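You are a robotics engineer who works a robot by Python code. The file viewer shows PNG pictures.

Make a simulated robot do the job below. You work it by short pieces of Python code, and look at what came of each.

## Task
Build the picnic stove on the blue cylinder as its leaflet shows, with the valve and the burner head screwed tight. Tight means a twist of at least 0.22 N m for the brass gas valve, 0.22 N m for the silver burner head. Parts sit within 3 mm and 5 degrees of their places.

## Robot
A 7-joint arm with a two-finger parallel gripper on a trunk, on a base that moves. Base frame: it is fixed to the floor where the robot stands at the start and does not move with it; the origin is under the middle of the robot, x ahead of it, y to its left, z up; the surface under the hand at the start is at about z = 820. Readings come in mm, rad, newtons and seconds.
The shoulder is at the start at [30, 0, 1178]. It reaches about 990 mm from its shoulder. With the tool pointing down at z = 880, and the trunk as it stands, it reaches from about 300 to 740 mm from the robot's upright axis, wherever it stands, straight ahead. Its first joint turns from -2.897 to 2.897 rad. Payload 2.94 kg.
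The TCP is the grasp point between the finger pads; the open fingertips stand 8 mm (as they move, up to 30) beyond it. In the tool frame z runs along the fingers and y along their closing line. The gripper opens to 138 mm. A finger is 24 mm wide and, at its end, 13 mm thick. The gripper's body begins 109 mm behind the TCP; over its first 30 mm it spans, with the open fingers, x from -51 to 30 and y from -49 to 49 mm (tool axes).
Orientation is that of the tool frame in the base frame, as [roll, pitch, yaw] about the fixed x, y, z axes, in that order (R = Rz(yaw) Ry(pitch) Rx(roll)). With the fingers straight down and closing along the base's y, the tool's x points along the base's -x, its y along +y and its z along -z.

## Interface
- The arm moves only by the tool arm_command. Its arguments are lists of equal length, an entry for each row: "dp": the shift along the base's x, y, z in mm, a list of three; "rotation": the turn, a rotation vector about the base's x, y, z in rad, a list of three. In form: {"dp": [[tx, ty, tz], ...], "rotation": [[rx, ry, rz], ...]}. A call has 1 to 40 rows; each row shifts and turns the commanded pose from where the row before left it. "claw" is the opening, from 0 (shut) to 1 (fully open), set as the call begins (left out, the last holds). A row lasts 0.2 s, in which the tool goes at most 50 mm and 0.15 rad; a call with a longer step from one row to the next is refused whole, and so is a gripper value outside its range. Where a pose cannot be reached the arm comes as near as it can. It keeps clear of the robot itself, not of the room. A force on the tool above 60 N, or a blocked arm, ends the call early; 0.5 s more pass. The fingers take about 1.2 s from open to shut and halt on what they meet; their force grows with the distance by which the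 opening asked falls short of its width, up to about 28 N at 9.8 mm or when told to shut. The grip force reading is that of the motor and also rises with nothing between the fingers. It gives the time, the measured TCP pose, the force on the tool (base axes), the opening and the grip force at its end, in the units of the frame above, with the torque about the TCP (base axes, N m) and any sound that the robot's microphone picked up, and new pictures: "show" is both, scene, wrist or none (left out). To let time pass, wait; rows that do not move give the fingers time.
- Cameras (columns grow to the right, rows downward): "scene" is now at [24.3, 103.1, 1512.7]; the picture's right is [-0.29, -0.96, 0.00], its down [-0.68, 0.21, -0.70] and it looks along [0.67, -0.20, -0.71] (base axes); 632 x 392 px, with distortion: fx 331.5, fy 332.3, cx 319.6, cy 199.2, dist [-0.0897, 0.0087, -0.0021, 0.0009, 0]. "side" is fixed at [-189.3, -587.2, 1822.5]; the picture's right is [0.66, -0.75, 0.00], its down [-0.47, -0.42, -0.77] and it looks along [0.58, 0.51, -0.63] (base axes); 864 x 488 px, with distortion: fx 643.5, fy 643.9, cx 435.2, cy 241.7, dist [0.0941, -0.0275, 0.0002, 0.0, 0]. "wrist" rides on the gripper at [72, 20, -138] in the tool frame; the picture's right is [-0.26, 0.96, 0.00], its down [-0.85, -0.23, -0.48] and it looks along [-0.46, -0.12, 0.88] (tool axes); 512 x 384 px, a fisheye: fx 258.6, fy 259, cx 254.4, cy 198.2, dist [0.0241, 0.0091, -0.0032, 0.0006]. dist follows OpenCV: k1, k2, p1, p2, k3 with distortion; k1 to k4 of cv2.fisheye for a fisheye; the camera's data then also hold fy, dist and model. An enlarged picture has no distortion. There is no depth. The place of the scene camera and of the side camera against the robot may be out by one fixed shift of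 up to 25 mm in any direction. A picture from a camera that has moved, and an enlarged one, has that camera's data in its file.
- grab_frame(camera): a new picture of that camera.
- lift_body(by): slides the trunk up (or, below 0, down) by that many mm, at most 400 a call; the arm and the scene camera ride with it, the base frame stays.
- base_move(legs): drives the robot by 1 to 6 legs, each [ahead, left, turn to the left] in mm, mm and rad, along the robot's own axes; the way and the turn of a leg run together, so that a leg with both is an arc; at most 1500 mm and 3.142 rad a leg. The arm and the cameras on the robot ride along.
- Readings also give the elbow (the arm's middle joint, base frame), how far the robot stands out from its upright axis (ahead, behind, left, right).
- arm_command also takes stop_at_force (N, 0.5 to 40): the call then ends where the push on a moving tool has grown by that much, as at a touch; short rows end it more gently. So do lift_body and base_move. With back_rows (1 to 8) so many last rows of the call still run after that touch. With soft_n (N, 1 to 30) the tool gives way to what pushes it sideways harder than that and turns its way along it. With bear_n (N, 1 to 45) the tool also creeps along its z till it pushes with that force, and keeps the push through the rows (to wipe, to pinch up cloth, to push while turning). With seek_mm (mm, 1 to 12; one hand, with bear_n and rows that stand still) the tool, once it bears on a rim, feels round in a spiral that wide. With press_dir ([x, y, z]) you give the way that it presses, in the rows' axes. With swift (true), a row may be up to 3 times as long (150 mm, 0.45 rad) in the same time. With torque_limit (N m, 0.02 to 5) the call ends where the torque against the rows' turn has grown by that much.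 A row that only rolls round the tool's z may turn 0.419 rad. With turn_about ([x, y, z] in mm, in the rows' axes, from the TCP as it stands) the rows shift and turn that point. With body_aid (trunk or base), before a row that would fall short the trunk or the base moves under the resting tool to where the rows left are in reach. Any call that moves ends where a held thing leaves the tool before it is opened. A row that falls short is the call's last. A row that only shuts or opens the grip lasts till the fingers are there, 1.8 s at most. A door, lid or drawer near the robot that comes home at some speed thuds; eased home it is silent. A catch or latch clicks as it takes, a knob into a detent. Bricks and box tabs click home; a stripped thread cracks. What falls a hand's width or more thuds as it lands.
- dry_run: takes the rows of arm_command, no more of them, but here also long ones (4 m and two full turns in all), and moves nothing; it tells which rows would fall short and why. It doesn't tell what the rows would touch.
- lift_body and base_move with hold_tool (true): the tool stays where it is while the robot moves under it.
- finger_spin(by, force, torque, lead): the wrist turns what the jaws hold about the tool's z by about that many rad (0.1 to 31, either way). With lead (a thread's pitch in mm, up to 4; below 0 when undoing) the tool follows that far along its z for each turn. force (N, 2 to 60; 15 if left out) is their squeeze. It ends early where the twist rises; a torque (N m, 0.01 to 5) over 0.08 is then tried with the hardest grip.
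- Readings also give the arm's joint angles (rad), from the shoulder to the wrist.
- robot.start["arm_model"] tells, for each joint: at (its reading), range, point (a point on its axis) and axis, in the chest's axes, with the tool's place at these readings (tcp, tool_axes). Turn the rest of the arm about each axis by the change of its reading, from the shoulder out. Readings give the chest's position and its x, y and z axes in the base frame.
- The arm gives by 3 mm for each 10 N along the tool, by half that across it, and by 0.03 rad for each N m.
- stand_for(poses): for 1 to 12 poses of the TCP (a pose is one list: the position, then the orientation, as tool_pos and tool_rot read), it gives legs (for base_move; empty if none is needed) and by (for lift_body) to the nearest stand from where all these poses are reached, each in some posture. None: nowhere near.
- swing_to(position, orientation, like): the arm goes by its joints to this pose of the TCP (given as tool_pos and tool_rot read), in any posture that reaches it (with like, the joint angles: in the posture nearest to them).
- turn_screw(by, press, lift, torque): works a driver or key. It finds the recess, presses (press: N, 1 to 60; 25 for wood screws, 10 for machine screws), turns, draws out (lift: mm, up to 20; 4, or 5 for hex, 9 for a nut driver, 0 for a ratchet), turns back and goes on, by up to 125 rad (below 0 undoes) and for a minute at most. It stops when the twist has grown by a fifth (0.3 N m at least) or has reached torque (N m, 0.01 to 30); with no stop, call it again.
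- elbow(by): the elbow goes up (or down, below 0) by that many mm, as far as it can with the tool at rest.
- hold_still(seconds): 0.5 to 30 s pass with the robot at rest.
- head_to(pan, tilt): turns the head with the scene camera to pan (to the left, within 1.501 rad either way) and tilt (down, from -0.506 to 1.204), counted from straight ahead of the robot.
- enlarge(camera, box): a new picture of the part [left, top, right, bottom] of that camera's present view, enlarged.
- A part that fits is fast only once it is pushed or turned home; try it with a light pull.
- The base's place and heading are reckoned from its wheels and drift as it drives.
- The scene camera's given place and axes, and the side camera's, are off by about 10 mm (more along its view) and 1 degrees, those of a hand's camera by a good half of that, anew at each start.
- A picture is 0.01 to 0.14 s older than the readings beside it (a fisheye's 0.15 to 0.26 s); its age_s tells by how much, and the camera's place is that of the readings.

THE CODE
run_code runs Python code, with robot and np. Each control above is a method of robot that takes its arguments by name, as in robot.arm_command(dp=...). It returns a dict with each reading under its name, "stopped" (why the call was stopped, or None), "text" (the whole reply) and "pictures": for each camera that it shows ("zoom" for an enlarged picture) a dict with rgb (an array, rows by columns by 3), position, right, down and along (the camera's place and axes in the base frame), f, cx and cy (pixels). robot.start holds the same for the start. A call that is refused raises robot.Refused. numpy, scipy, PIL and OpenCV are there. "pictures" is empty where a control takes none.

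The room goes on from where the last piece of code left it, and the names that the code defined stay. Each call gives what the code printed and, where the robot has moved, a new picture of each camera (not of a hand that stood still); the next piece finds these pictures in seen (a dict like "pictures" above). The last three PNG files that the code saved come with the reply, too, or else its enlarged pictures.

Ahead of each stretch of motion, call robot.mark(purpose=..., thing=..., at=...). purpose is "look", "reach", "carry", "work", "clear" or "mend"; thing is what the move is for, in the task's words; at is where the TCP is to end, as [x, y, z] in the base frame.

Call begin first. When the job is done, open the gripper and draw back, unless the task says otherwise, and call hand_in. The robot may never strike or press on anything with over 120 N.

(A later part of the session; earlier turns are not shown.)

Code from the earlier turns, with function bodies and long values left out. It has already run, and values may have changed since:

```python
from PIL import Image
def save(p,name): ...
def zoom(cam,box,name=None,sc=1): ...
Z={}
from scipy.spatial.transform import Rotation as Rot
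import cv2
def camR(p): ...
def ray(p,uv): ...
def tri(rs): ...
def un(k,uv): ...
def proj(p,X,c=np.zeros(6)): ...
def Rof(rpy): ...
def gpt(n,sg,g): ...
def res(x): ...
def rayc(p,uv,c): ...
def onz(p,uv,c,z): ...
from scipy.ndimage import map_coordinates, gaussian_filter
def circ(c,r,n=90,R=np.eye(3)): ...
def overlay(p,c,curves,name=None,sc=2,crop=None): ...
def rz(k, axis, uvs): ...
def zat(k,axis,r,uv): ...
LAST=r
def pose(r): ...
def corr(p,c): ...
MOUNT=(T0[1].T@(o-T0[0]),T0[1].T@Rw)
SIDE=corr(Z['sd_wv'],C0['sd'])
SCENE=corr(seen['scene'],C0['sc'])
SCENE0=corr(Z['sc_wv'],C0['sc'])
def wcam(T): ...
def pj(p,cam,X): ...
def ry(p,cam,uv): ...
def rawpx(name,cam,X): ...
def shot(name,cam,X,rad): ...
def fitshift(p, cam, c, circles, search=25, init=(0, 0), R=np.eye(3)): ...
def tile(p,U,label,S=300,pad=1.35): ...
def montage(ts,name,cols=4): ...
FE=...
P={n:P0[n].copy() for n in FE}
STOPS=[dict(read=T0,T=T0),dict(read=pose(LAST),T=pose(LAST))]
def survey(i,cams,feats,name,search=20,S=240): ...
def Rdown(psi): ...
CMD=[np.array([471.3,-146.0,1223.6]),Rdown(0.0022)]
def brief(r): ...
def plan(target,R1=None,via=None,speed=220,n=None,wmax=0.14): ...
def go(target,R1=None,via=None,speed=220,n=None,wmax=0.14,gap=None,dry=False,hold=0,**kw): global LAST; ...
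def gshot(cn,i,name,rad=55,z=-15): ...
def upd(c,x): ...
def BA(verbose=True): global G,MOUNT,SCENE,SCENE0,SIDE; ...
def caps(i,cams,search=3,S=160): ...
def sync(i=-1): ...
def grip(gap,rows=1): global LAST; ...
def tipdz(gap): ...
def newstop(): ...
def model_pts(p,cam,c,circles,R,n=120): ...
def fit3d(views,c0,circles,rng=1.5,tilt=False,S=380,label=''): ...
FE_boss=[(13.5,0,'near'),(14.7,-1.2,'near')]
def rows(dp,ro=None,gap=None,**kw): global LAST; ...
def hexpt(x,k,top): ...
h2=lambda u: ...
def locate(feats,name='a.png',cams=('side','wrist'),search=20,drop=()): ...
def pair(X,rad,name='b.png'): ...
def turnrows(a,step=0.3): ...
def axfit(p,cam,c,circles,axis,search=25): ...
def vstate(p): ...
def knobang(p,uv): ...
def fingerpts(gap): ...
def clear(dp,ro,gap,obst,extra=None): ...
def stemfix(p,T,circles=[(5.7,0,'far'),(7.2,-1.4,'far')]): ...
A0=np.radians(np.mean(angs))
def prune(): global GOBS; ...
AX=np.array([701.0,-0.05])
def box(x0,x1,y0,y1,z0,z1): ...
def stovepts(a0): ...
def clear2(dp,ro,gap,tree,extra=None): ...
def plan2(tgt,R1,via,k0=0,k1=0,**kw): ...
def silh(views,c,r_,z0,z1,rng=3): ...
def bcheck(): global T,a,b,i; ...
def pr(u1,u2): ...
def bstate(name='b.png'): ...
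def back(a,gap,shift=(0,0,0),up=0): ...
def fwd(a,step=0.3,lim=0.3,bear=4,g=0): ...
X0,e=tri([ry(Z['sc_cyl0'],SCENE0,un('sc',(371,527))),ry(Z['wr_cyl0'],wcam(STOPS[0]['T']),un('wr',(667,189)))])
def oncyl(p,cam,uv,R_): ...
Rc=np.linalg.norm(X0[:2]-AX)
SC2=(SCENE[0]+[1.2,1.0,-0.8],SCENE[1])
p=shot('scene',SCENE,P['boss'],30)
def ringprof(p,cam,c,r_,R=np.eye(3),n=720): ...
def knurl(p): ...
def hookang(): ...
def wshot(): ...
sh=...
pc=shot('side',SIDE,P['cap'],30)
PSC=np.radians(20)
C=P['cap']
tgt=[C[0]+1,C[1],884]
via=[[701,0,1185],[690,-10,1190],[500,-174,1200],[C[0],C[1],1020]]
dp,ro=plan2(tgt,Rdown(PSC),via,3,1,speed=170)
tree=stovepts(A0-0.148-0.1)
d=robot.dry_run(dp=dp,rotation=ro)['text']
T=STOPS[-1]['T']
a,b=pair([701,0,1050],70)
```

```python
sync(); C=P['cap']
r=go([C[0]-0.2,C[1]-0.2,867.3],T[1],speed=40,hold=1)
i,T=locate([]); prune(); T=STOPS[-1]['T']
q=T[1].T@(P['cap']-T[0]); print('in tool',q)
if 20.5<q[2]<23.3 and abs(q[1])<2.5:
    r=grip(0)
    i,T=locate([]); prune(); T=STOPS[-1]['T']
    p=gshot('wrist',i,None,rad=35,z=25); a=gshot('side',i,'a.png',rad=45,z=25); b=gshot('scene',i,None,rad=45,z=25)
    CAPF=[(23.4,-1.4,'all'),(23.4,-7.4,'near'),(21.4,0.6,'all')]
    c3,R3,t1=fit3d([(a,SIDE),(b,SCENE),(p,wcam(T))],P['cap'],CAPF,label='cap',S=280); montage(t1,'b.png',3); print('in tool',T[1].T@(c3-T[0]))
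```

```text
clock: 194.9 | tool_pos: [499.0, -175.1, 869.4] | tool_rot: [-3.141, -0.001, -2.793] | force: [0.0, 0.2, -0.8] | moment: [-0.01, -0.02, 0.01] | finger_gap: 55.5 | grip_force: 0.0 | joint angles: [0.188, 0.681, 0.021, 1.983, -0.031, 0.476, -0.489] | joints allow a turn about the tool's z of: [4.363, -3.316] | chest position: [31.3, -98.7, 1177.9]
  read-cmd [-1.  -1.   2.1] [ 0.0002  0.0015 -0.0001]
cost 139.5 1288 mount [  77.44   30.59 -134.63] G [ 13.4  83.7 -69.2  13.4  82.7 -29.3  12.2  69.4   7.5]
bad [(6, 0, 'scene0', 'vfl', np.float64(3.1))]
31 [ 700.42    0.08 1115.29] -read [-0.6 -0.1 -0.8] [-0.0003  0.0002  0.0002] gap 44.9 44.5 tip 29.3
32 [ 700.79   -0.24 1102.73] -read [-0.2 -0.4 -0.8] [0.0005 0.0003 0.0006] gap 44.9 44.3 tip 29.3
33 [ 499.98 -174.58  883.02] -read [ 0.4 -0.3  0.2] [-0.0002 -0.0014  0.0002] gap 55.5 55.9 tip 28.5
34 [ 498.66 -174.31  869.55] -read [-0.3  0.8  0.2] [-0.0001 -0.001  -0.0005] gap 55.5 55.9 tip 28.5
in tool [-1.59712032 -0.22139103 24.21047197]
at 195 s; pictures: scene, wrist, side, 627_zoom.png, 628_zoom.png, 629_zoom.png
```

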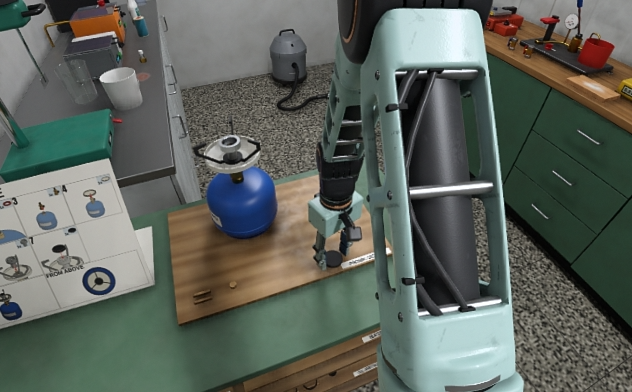

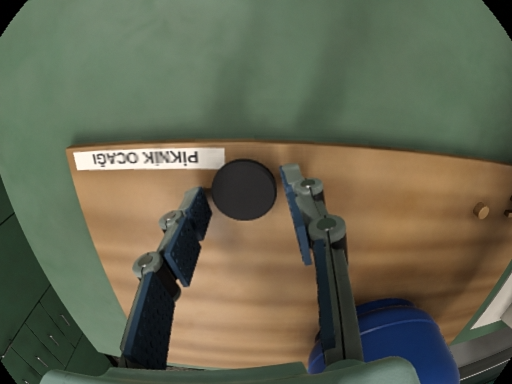

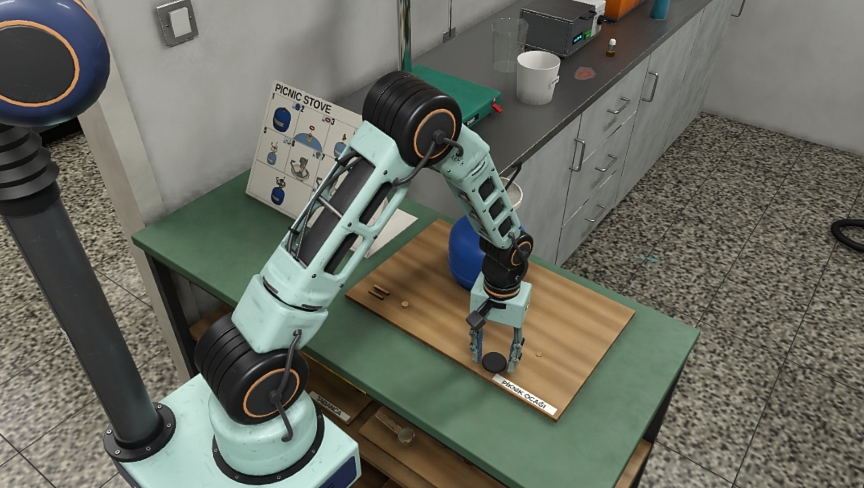

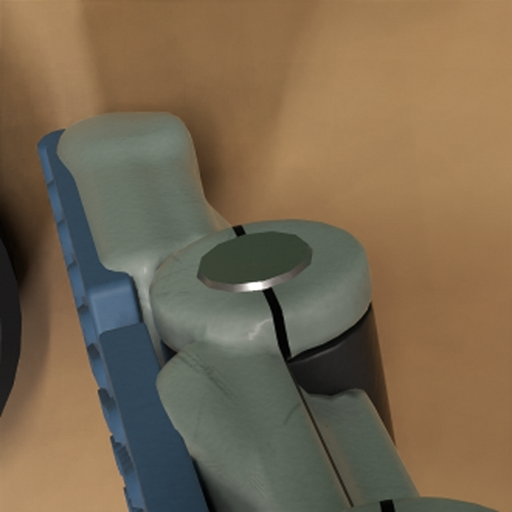

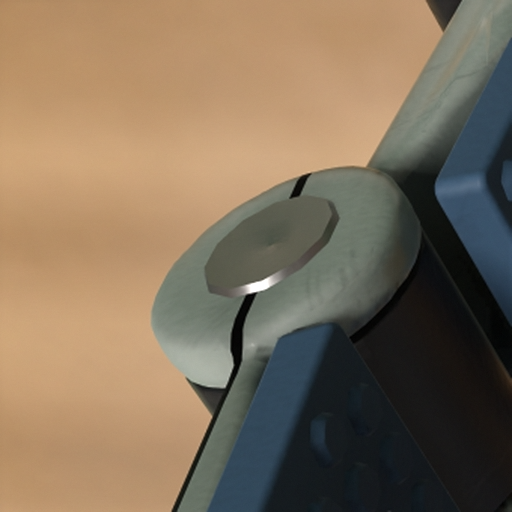

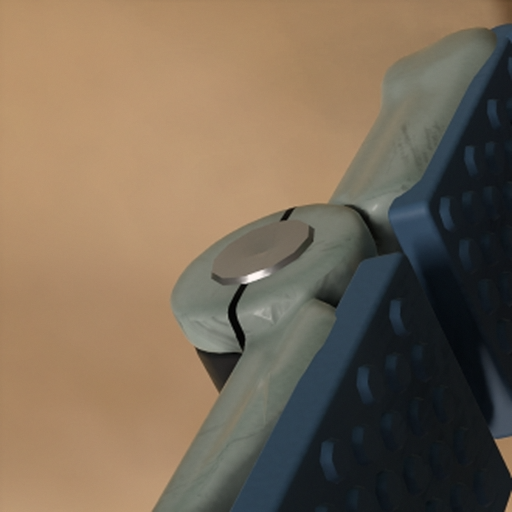

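```python
sync()
r=rows([[0.5,0,-2.0]])
r=grip(0)
i,T=locate([]); prune(); T=STOPS[-1]['T']
p=gshot('wrist',i,None,rad=35,z=25); a=gshot('side',i,'a.png',rad=45,z=25); b=gshot('scene',i,None,rad=45,z=25)
CAPF=[(23.4,-1.4,'all'),(23.4,-7.4,'near'),(21.4,0.6,'all')]
c3,R3,t1=fit3d([(a,SIDE),(b,SCENE),(p,wcam(T))],P['cap'],CAPF,label='cap',S=280); montage(t1,'b.png',3); print('in tool',T[1].T@(c3-T[0]))
print('burner top',axfit(Z['sc_st'],SCENE,np.r_[AX,1078.7],FE['burner'],P['boss'],8)[:3])
```

```text
clock: 195.5 | tool_pos: [500.4, -172.0, 867.8] | tool_rot: [-3.141, -0.001, -2.793] | force: [-0.1, 0.5, 0.6] | moment: [-0.02, 0.01, 0.01] | finger_gap: 55.5 | grip_force: 0.0 | joint angles: [0.185, 0.686, 0.019, 1.979, -0.031, 0.476, -0.487] | joints allow a turn about the tool's z of: [4.363, -3.316] | chest position: [31.5, -98.7, 1177.9]
clock: 196.5 | tool_pos: [500.3, -172.0, 867.9] | tool_rot: [-3.141, -0.001, -2.793] | force: [1.1, 0.3, 0.8] | mean force: [-0.01, 0.16, 0.11] | moment: [-0.03, -0.02, -0.03] | finger_gap: 46.0 | grip_force: 27.4 | joint angles: [0.185, 0.686, 0.019, 1.979, -0.031, 0.476, -0.487] | joints allow a turn about the tool's z of: [4.363, -3.316] | chest position: [31.3, -98.7, 1177.9]
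cost 145.1 1318 mount [  77.41   30.59 -134.59] G [ 13.4  83.7 -69.2  13.4  82.7 -29.3  12.2  69.4   7.5]
bad [(6, 0, 'scene0', 'vfl', np.float64(3.1))]
32 [ 700.79   -0.23 1102.72] -read [-0.2 -0.4 -0.8] [0.0005 0.0004 0.0006] gap 44.9 44.3 tip 29.3
33 [ 499.99 -174.5   883.06] -read [ 0.4 -0.2  0.3] [-0.0002 -0.0014  0.0001] gap 55.5 55.9 tip 28.5
34 [ 498.68 -174.22  869.59] -read [-0.3  0.9  0.2] [-0.0001 -0.001  -0.0006] gap 55.5 55.9 tip 28.5
35 [ 500.1  -172.96  867.5 ] -read [-0.2 -1.  -0.4] [-0.0005 -0.0002  0.001 ] gap 46.0 45.4 tip 28.9
cap centre [ 499.6  -173.19  846.16] tilt [] score 0.77
in tool [ 0.52533546 -0.02211784 21.33446056]
burner top (np.float64(1079.17), np.float64(-0.29), np.float64(1.013))
at 197 s; pictures: scene, wrist, side, a.png, b.png
```

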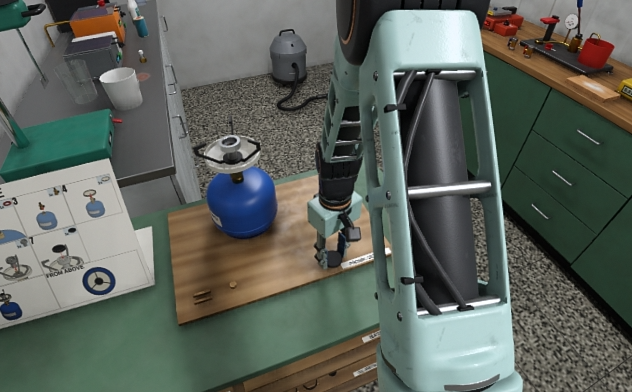

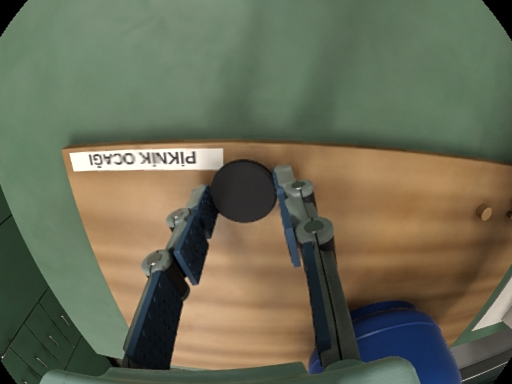

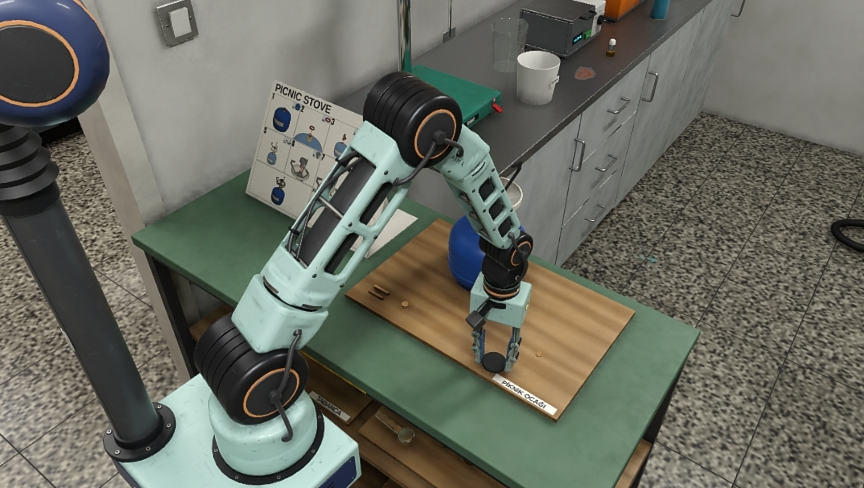

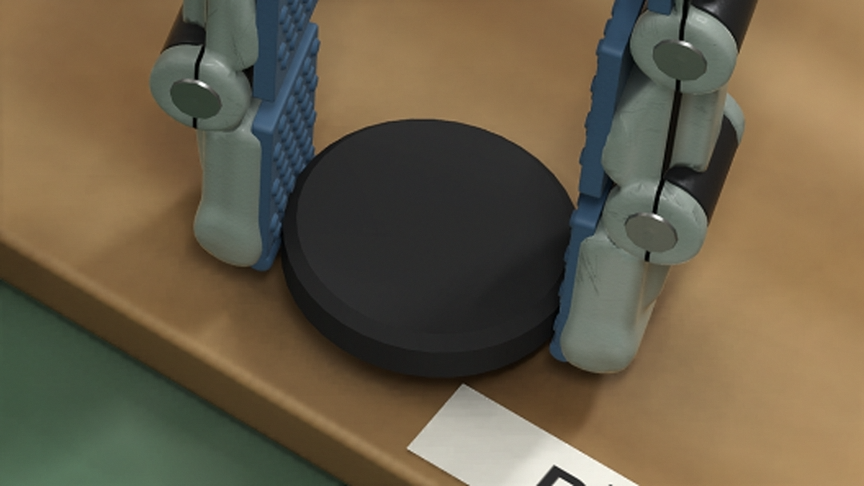

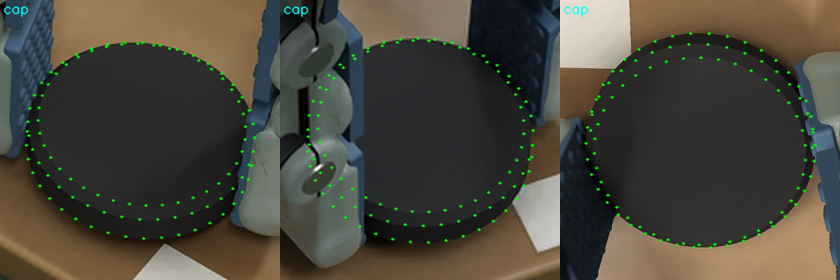

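```python
CB=T[1].T@(c3-T[0]); sync(); RC=Rot.from_euler('z',np.radians(30)).as_matrix()@T[1]
tgt=np.r_[AX-(RC@CB)[:2]-[2.2,1.2],1120]
via=[[T[0][0],T[0][1],1050],[510,-165,1200],[690,-8,1220],[698,-1,1170]]
dp,ro=plan2(tgt,RC,via,1,2,speed=180)
ex=np.vstack([circ([0,0,35.5],16,16),circ([0,0,29],23.5,24)])
c=clear2(dp,ro,46,tree,ex); d=robot.dry_run(dp=dp,rotation=ro)['text']; print(d)
if min(c)>11 and 'every row' in d:
    robot.mark(purpose='carry',thing='black burner cap',at=[701,0,1108])
    r=rows(dp+[[0,0,0]]*2,ro+[[0,0,0]]*2)
    def ccheck():
        global i,T,a,b,p,cc,bt
        i,T=locate([]); prune(); T=STOPS[-1]['T']
        a,b=pair([701,0,1082],45,'a.png'); p=gshot('wrist',i,None,rad=38,z=28); V=[(a,SIDE),(b,SCENE),(p,wcam(T))]
        cc,R3,t1=fit3d(V,T[0]+T[1]@CB,CAPF,label='cap',S=230,tilt=True)
        bt,_,t2=fit3d(V[:2],np.r_[AX,1079],[(23,0,'near'),(23,-12,'near')],label='burner',S=230,rng=0.7); montage(t1+t2,'b.png',5); print('cap-axis',cc-np.r_[AX,1079],'pred',T[0]+T[1]@CB-np.r_[AX,1079])
    ccheck()
```

```text
[122, 125, 130, 130, 128, 126, 126, 127, 105, 81, 61, 48, 44, 46, 36, 24, 14, 14]
every row is in reach
clock: 200.6 | tool_pos: [700.0, 0.5, 1121.3] | tool_rot: [-3.136, 0.001, -2.273] | force: [0.3, 0.5, -0.2] | mean force: [0.1, -0.2, -0.66] | moment: [-0.02, -0.03, 0.01] | finger_gap: 46.0 | grip_force: 27.9 | joint angles: [-0.075, 0.855, 0.188, 0.808, -0.147, 1.484, -0.654] | joints allow a turn about the tool's z of: [3.84, -2.443] | chest position: [31.4, -98.7, 1177.9]
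cost 148.9 1348 mount [  77.41   30.59 -134.61] G [ 13.4  83.7 -69.2  13.4  82.7 -29.3  12.2  69.4   7.5]
bad [(6, 0, 'scene0', 'vfl', np.float64(3.0))]
33 [ 500.   -174.5   883.06] -read [ 0.4 -0.2  0.3] [-0.0002 -0.0014  0.0001] gap 55.5 55.9 tip 28.5
34 [ 498.69 -174.22  869.59] -read [-0.3  0.9  0.2] [-0.0001 -0.001  -0.0006] gap 55.5 55.9 tip 28.5
35 [ 500.11 -172.96  867.5 ] -read [-0.2 -1.  -0.4] [-0.0005 -0.0002  0.001 ] gap 46.0 45.4 tip 28.9
36 [ 699.64    0.4  1120.9 ] -read [-0.4 -0.1 -0.4] [-0.0004 -0.0007  0.0001] gap 46.0 45.5 tip 29.0
cap centre [ 699.38   -0.2  1099.56] tilt [ 0.002 -0.011] score 0.71
burner centre [ 700.97   -0.03 1079.19] tilt [] score 0.8
cap-axis [-1.61736195 -0.1526466  20.56047693] pred [-1.56565143 -0.03589567 20.56096913]
at 201 s; pictures: scene, wrist, side, a.png, b.png
```

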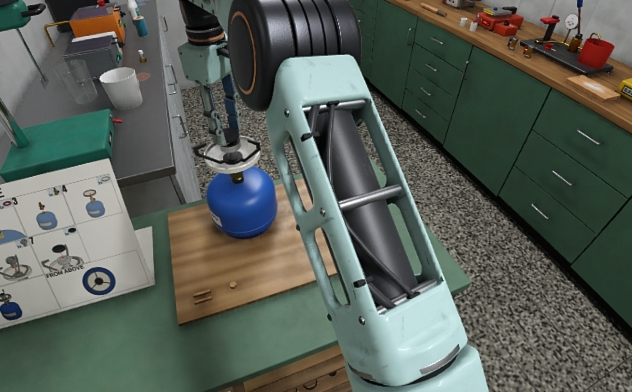

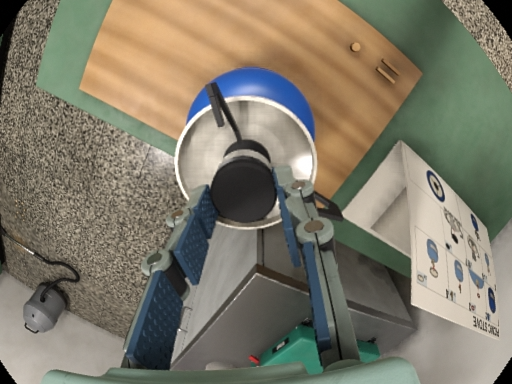

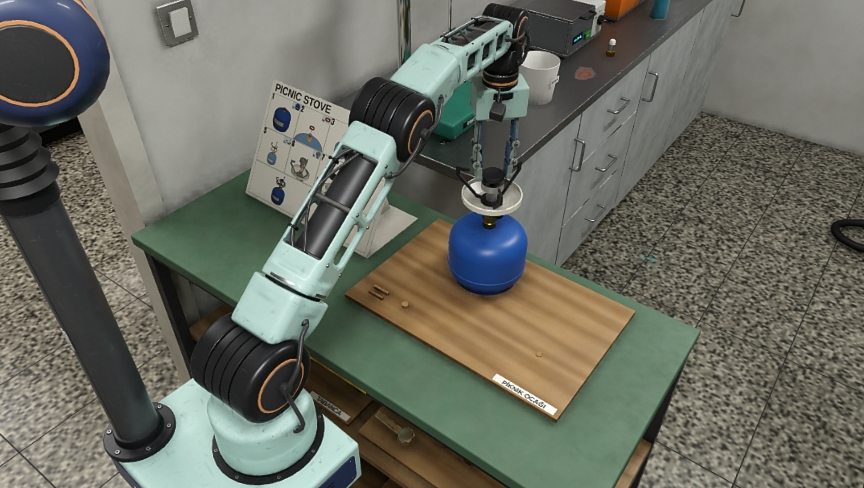

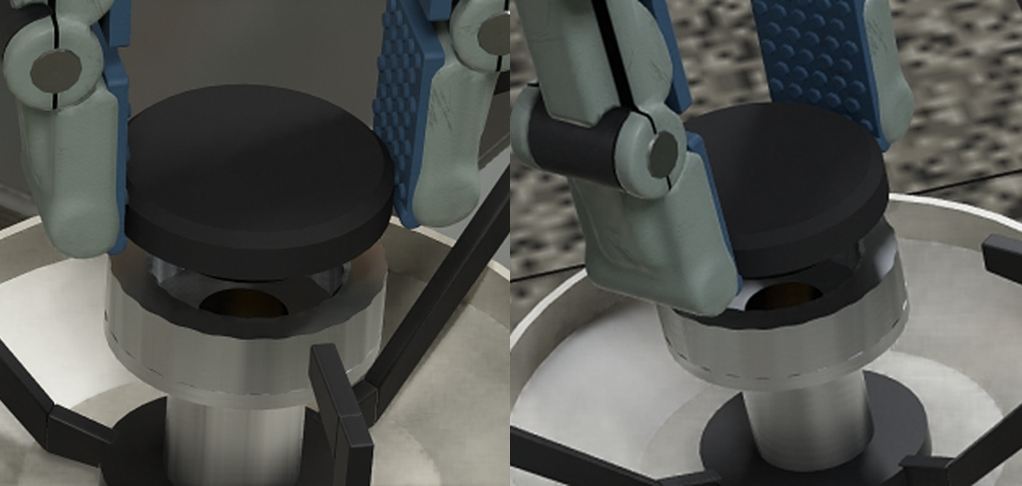

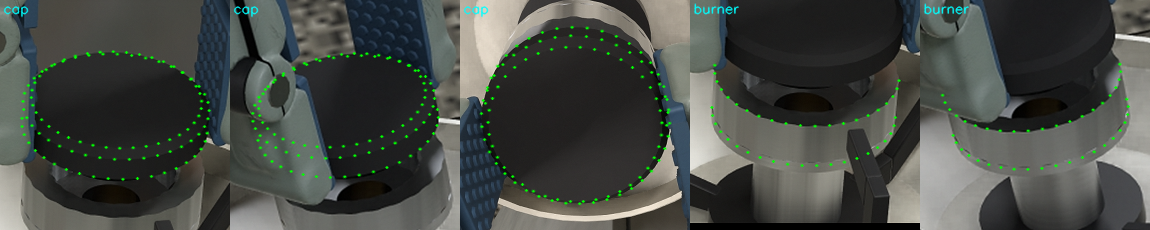

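```python
sync()
r=go(T[0]+[1.6,0.1,-5.5],T[1],speed=20)
ccheck()
```

```text
clock: 201.3 | tool_pos: [701.5, -0.5, 1112.6] | tool_rot: [-3.136, 0.001, -2.271] | force: [-0.3, 0.9, 0.2] | moment: [-0.01, -0.02, -0.04] | finger_gap: 46.0 | grip_force: 27.3 | joint angles: [-0.075, 0.866, 0.188, 0.81, -0.147, 1.47, -0.654] | joints allow a turn about the tool's z of: [3.84, -2.443] | chest position: [31.3, -98.7, 1177.9]
  read-cmd [ 0.3 -1.  -2.8] [0.0004 0.0007 0.0019]
cost 152.7 1378 mount [  77.39   30.59 -134.6 ] G [ 13.4  83.7 -69.2  13.4  82.7 -29.3  12.2  69.4   7.5]
bad [(6, 0, 'scene0', 'vfl', np.float64(3.0))]
34 [ 498.69 -174.23  869.59] -read [-0.3  0.9  0.2] [-0.0001 -0.001  -0.0006] gap 55.5 55.9 tip 28.5
35 [ 500.11 -172.97  867.5 ] -read [-0.2 -1.  -0.4] [-0.0005 -0.0001  0.001 ] gap 46.0 45.4 tip 28.9
36 [ 699.62    0.38 1120.85] -read [-0.4 -0.1 -0.4] [-0.0004 -0.0007  0.0001] gap 46.0 45.5 tip 29.0
37 [ 701.63   -0.07 1113.34] -read [0.1 0.4 0.7] [ 0.0003  0.0004 -0.0011] gap 46.0 45.5 tip 28.9
cap centre [ 701.36   -0.63 1091.99] tilt [ 0.001 -0.01 ] score 0.73
burner centre [ 700.75   -0.14 1079.34] tilt [] score 0.79
cap-axis [ 0.35841729 -0.58265359 12.99430872] pred [ 0.40265444 -0.49410827 13.00118765]
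at 201 s; pictures: scene, wrist, side, a.png, b.png
```

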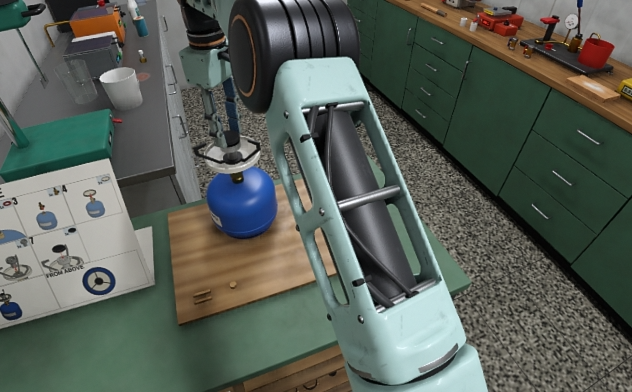

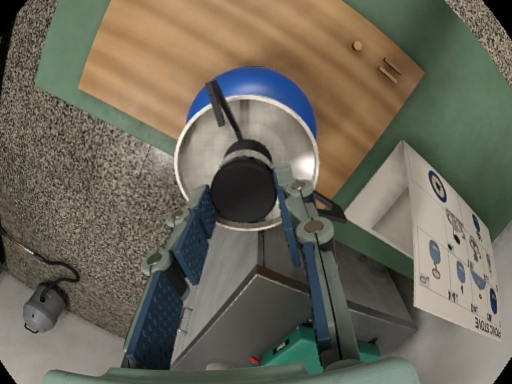

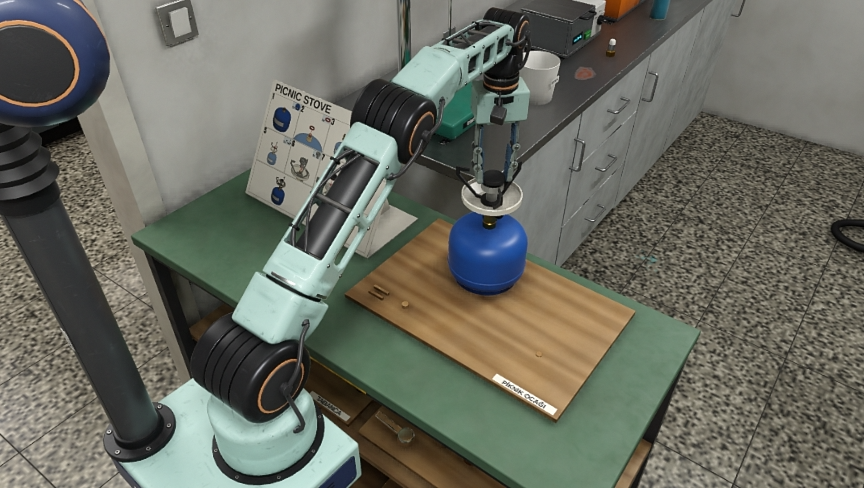

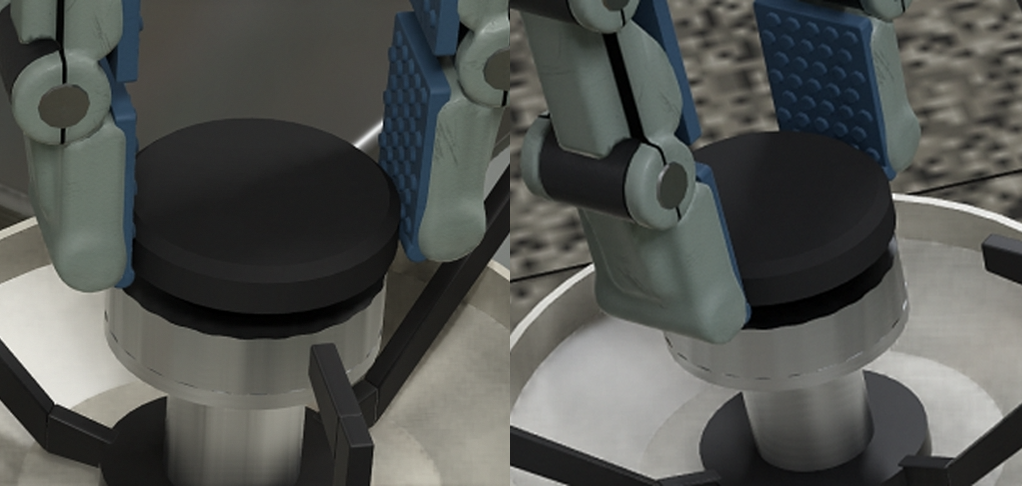

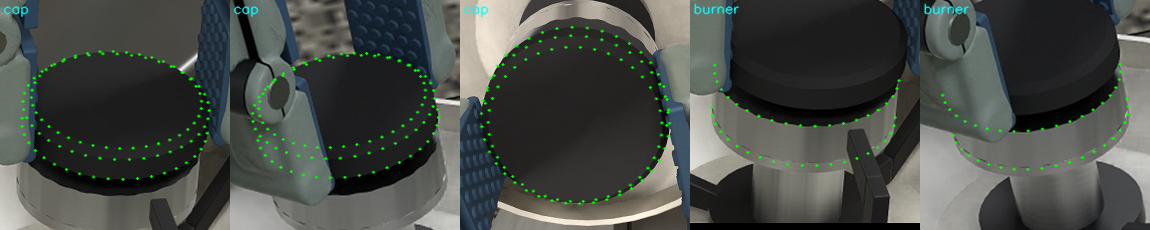

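```python
robot.mark(purpose='work',thing='black burner cap',at=[701,0,1108])
sync()
r=rows([[0,0.2,-1]]+[[0,0,-1]]*12,stop_at_force=10)
ccheck()
```

```text
STOPPED stopped in row 13: the force on the tool changed by as much as was asked; the commanded pose now lies on the row's line, as far along as the tool got
clock: 204.5 | tool_pos: [701.0, -0.8, 1109.8] | tool_rot: [3.14, 0.009, -2.274] | force: [-2.1, 1.7, -0.6] | moment: [0.06, 0.07, -0.03] | finger_gap: 46.0 | grip_force: 28.0 | joint angles: [-0.066, 0.867, 0.192, 0.822, -0.14, 1.457, -0.66] | joints allow a turn about the tool's z of: [3.84, -2.443] | chest position: [31.1, -98.6, 1177.8] | stopped in row 13: the force on the tool changed by as much as was asked; the commanded pose now lies on the row's line, as far along as the tool got
cost 156.2 1408 mount [  77.39   30.59 -134.62] G [ 13.4  83.7 -69.2  13.4  82.7 -29.3  12.2  69.4   7.5]
bad [(6, 0, 'scene0', 'vfl', np.float64(3.0))]
35 [ 500.11 -172.97  867.5 ] -read [-0.2 -1.  -0.4] [-0.0005 -0.0001  0.0011] gap 46.0 45.4 tip 28.9
36 [ 699.63    0.39 1120.88] -read [-0.4 -0.1 -0.4] [-0.0004 -0.0007  0.0001] gap 46.0 45.5 tip 29.0
37 [ 701.64   -0.06 1113.36] -read [0.1 0.4 0.8] [ 0.0003  0.0004 -0.0011] gap 46.0 45.5 tip 28.9
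38 [ 700.77   -1.09 1109.23] -read [-0.2 -0.3 -0.6] [ 0.0003 -0.0003 -0.0002] gap 46.0 45.5 tip 28.9
cap centre [ 700.54   -1.35 1087.72] tilt [ 0.01  -0.011] score 0.78
burner centre [ 701.     -1.23 1079.32] tilt [] score 0.72
cap-axis [-0.46147791 -1.30226517  8.7180999 ] pred [-0.45252023 -1.28359217  8.89313259]
at 204 s; pictures: scene, wrist, side, a.png, b.png
```

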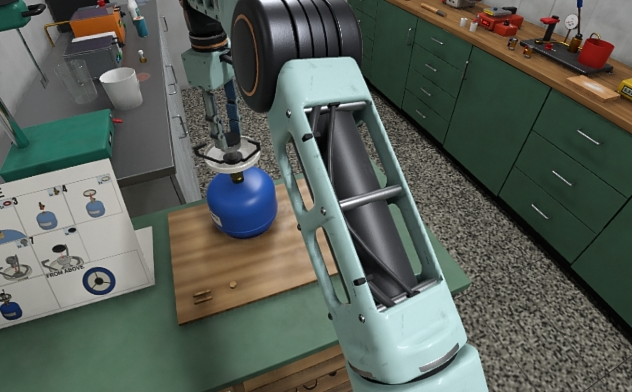

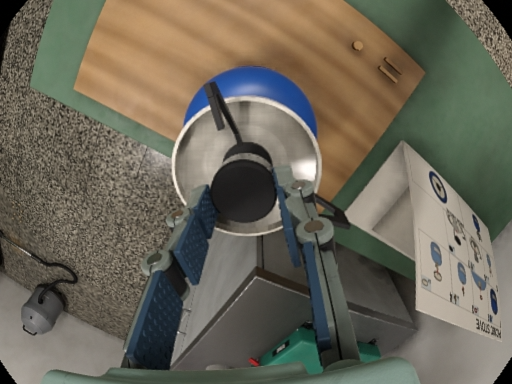

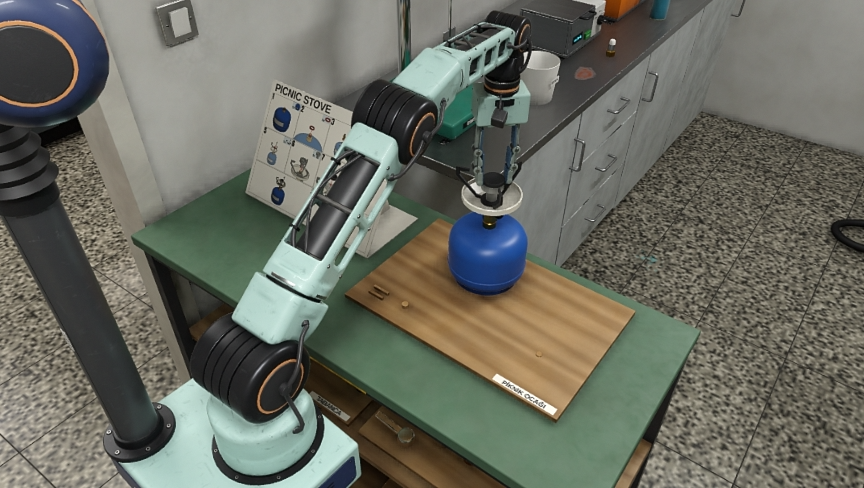

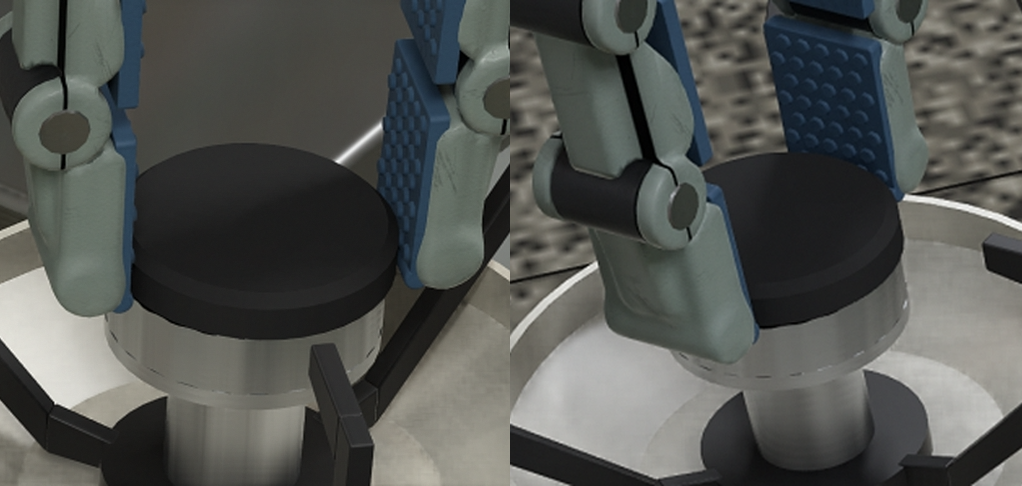

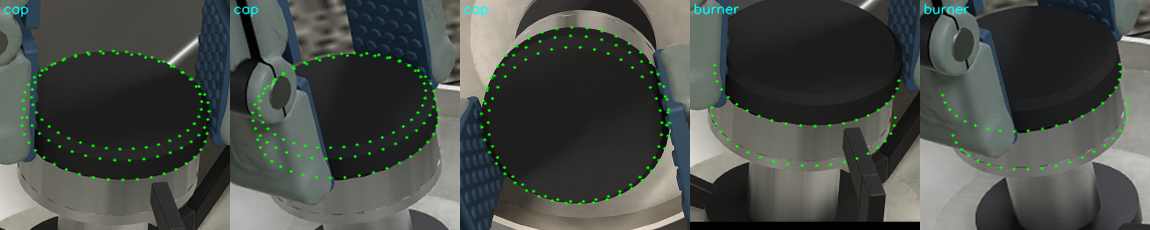

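```python
robot.mark(purpose='clear',thing='black burner cap',at=[560,-110,1230])
r=grip(56)
i,T=locate([]); prune(); T=STOPS[-1]['T']
a,b=pair([701,0,1082],35,'a.png'); p=gshot('wrist',i,None,rad=38,z=28); V=[(a,SIDE),(b,SCENE),(p,wcam(T))]
cc,R3,t1=fit3d(V,np.array([700.7,-0.8,1086.8]),CAPF,label='cap',S=300,tilt=True); montage(t1,'b.png',3); print(cc-np.r_[AX,1079.2])
```

```text
clock: 205.4 | tool_pos: [700.9, -0.6, 1108.2] | tool_rot: [-3.14, -0.001, -2.276] | force: [-0.3, 0.6, 0.2] | mean force: [-0.35, 0.38, 0.72] | moment: [0.02, 0.06, -0.02] | finger_gap: 56.2 | grip_force: 0.0 | joint angles: [-0.072, 0.871, 0.188, 0.817, -0.145, 1.463, -0.656] | joints allow a turn about the tool's z of: [3.84, -2.443] | chest position: [31.3, -98.7, 1177.8]
cost 158.8 1438 mount [  77.37   30.6  -134.63] G [ 13.4  83.7 -69.2  13.4  82.7 -29.3  12.2  69.4   7.5]
bad [(6, 0, 'scene0', 'vfl', np.float64(3.0))]
36 [ 699.62    0.42 1120.89] -read [-0.4 -0.1 -0.4] [-0.0005 -0.0007  0.0001] gap 46.0 45.5 tip 29.0
37 [ 701.63   -0.04 1113.37] -read [0.1 0.5 0.8] [ 0.0003  0.0004 -0.0011] gap 46.0 45.5 tip 28.9
38 [ 700.76   -1.07 1109.24] -read [-0.2 -0.3 -0.6] [ 0.0003 -0.0003 -0.0002] gap 46.0 45.5 tip 29.0
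39 [ 701.03   -1.28 1108.09] -read [ 0.1 -0.7 -0.1] [ 0.     -0.0005  0.0001] gap 56.2 56.4 tip 28.8
cap centre [ 700.71   -1.17 1086.99] tilt [ 0.002 -0.008] score 0.9
[-0.28933108 -1.11543749  7.78746345]
at 205 s; pictures: scene, wrist, side, a.png, b.png
```

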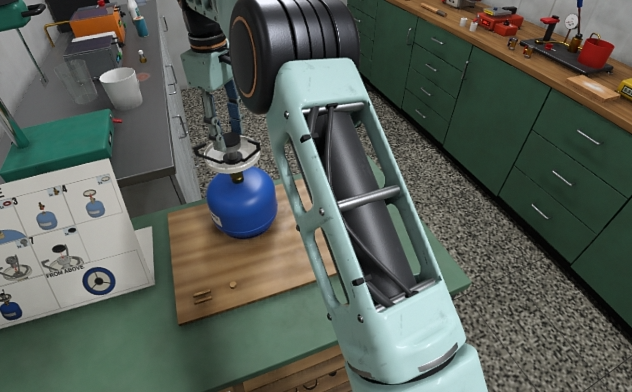

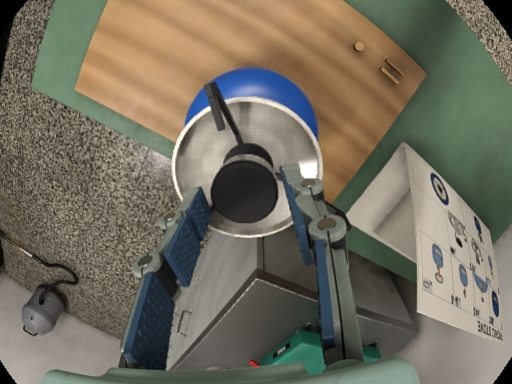

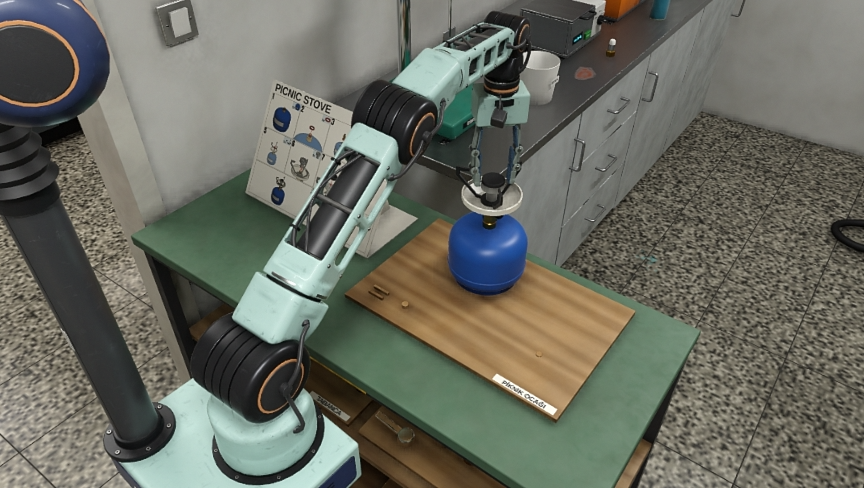

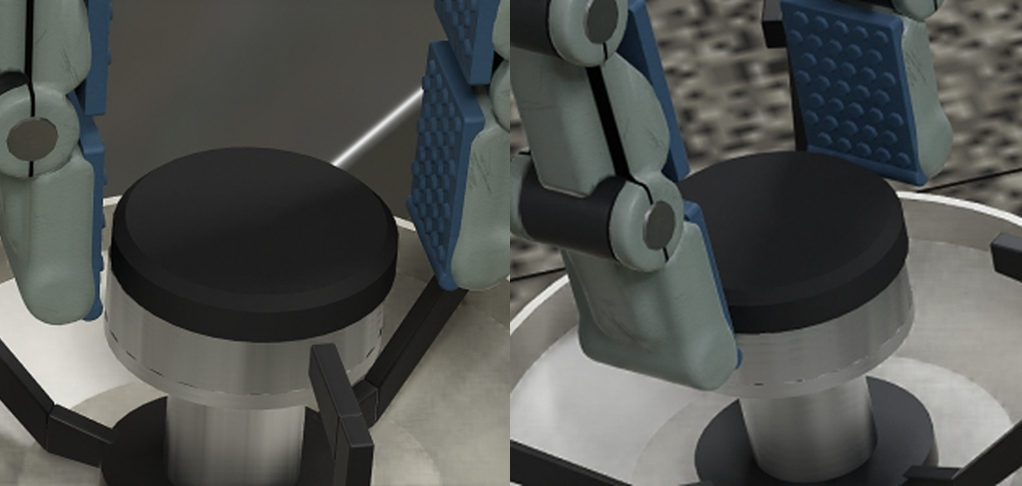

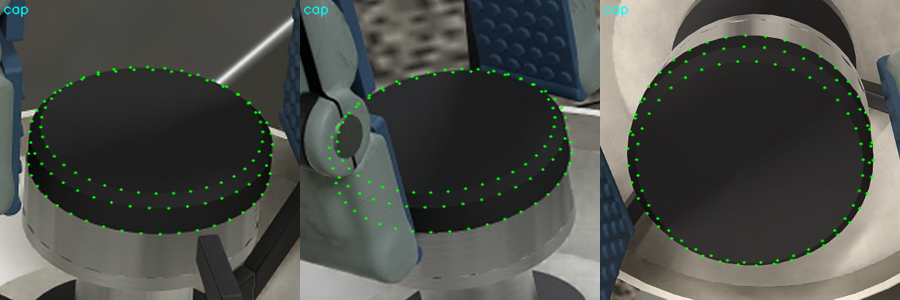

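```python
sync()
tgt=[560,-90,1260]; via=[[701,-1,1185],[670,-15,1230]]
dp,ro,_=plan(np.array(tgt,float),None,via,speed=180); c=clear2(dp,ro,56,tree); d=robot.dry_run(dp=dp,rotation=ro)['text']; print(d)
if 'every row' in d:
    robot.mark(purpose='clear',thing='picnic stove',at=tgt)
    r=rows(dp,ro)
    a,b=pair([701,0,1035],75,'a.png'); V=[(a,SIDE),(b,SCENE)]
    _,_,t1=fit3d(V,cc,CAPF,label='cap',S=200,rng=0.7)
    _,_,t2=fit3d(V,np.r_[AX,1037.2],[(21.9,0,'near'),(21.9,-5.5,'near')],label='hub',S=200,rng=0.7)
    _,_,t3=fit3d(V,np.array([701,-0.7,1050.8]),[(60.7,0,'all'),(60.7,-9,'near')],label='dish rim',S=200,tilt=True)
    _,_,t4=fit3d(V,P['boss'],FE_boss,label='boss',S=200,rng=0.7)
    montage(t1+t2+t3+t4,'b.png',4)
    zoom('scene',[175,120,305,245],'c.png',1.6)
```

```text
[11, 13, 36, 66, 86, 103, 117, 132, 147]
every row is in reach
clock: 207.6 | tool_pos: [560.1, -91.1, 1262.0] | tool_rot: [-3.138, 0.001, -2.276] | force: [-0.2, 0.0, 0.6] | moment: [-0.04, 0.02, 0.01] | finger_gap: 56.2 | grip_force: 0.1 | joint angles: [0.124, 0.332, 0.19, 1.267, -0.061, 1.546, -0.808] | joints allow a turn about the tool's z of: [4.014, -2.269] | chest position: [31.2, -98.8, 1177.8]
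cap centre [ 700.97   -0.83 1086.69] tilt [] score 1.01
hub centre [ 700.93    0.14 1036.81] tilt [] score 0.89
dish rim centre [ 701.98   -0.58 1052.32] tilt [0.    0.011] score 0.66
boss centre [700.88  -0.05 981.56] tilt [] score 1.31
at 208 s; pictures: scene, wrist, side, a.png, b.png, c.png
```

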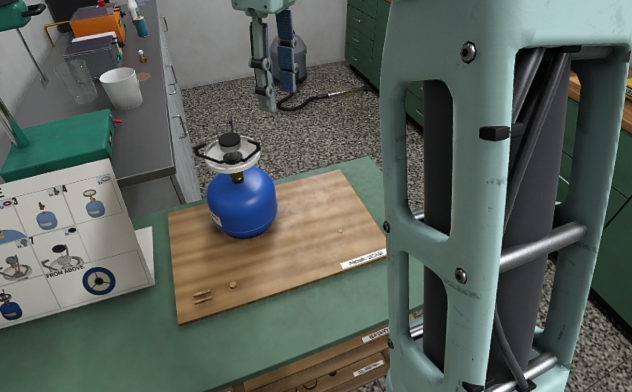

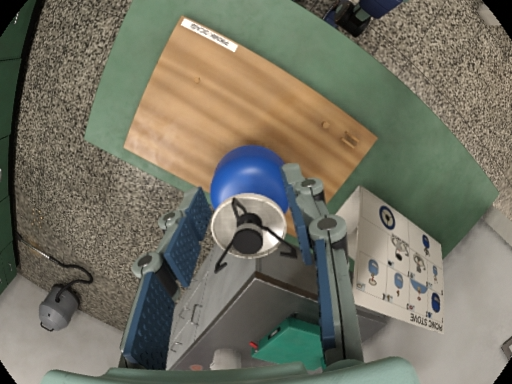

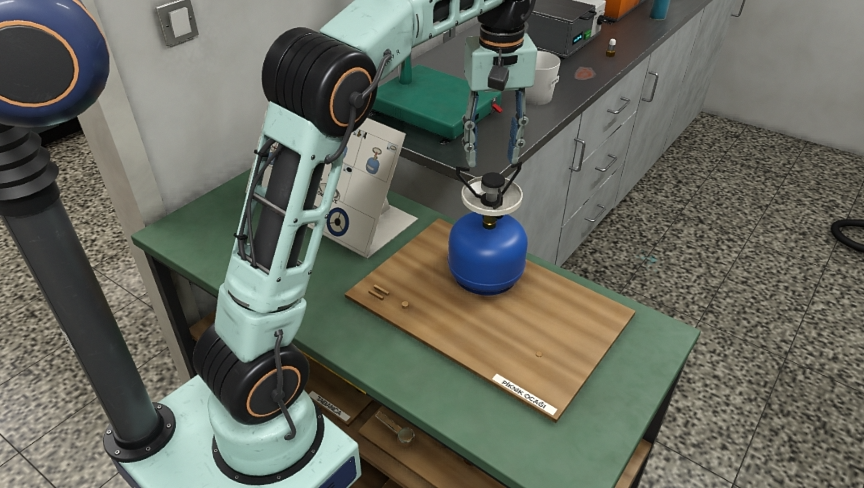

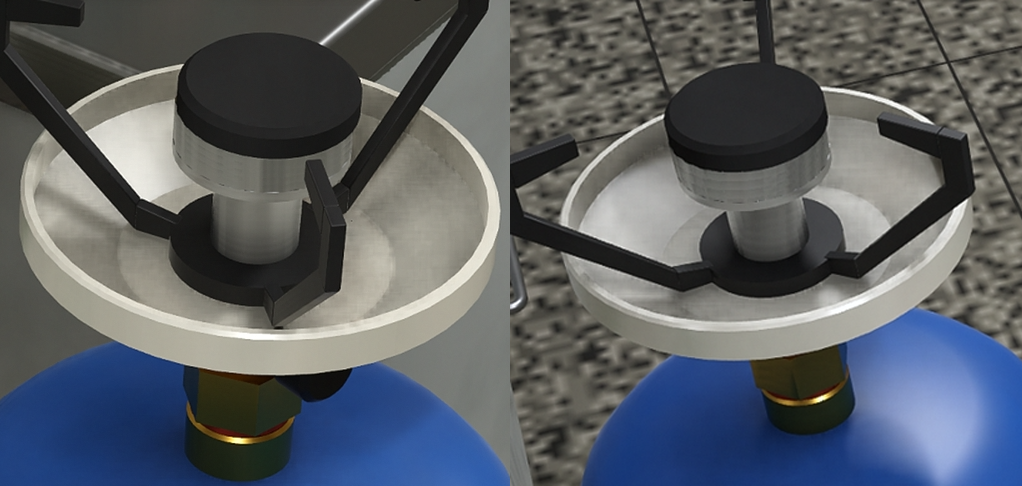

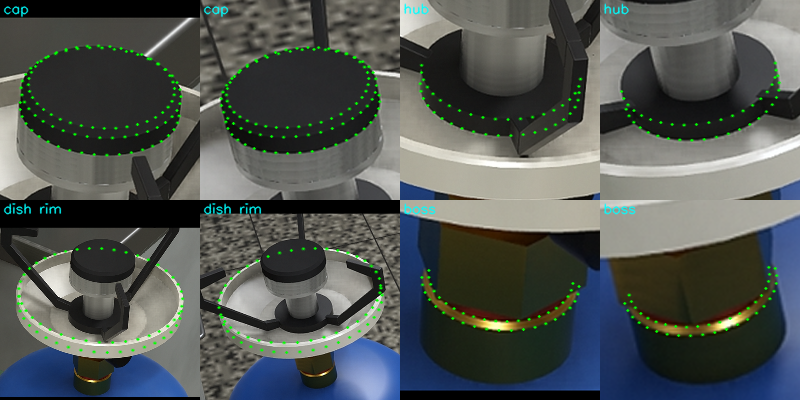

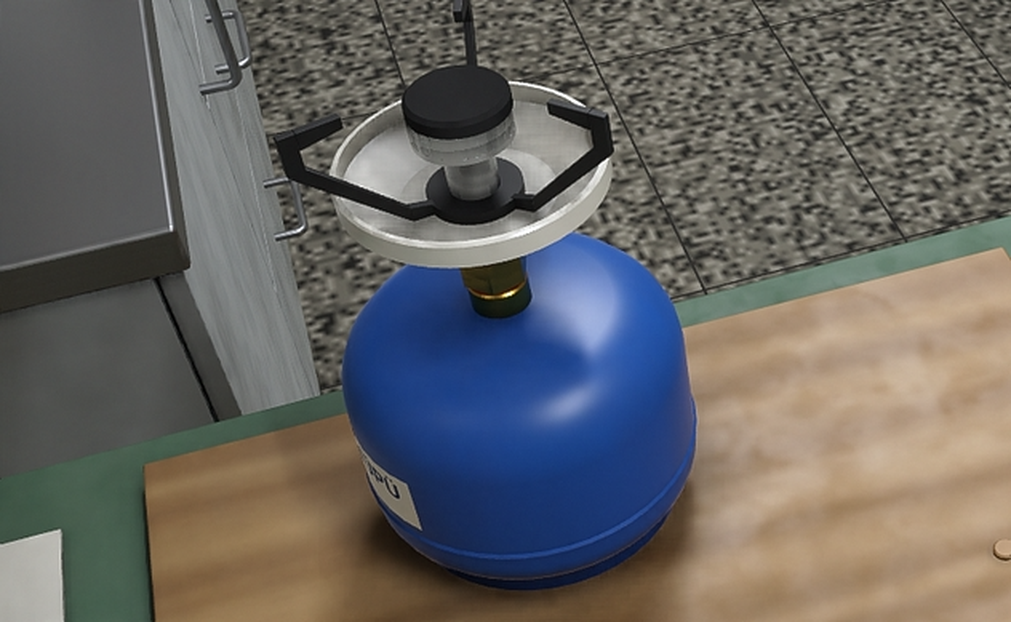

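Request:
hand_in()

```text
Handed in.
```

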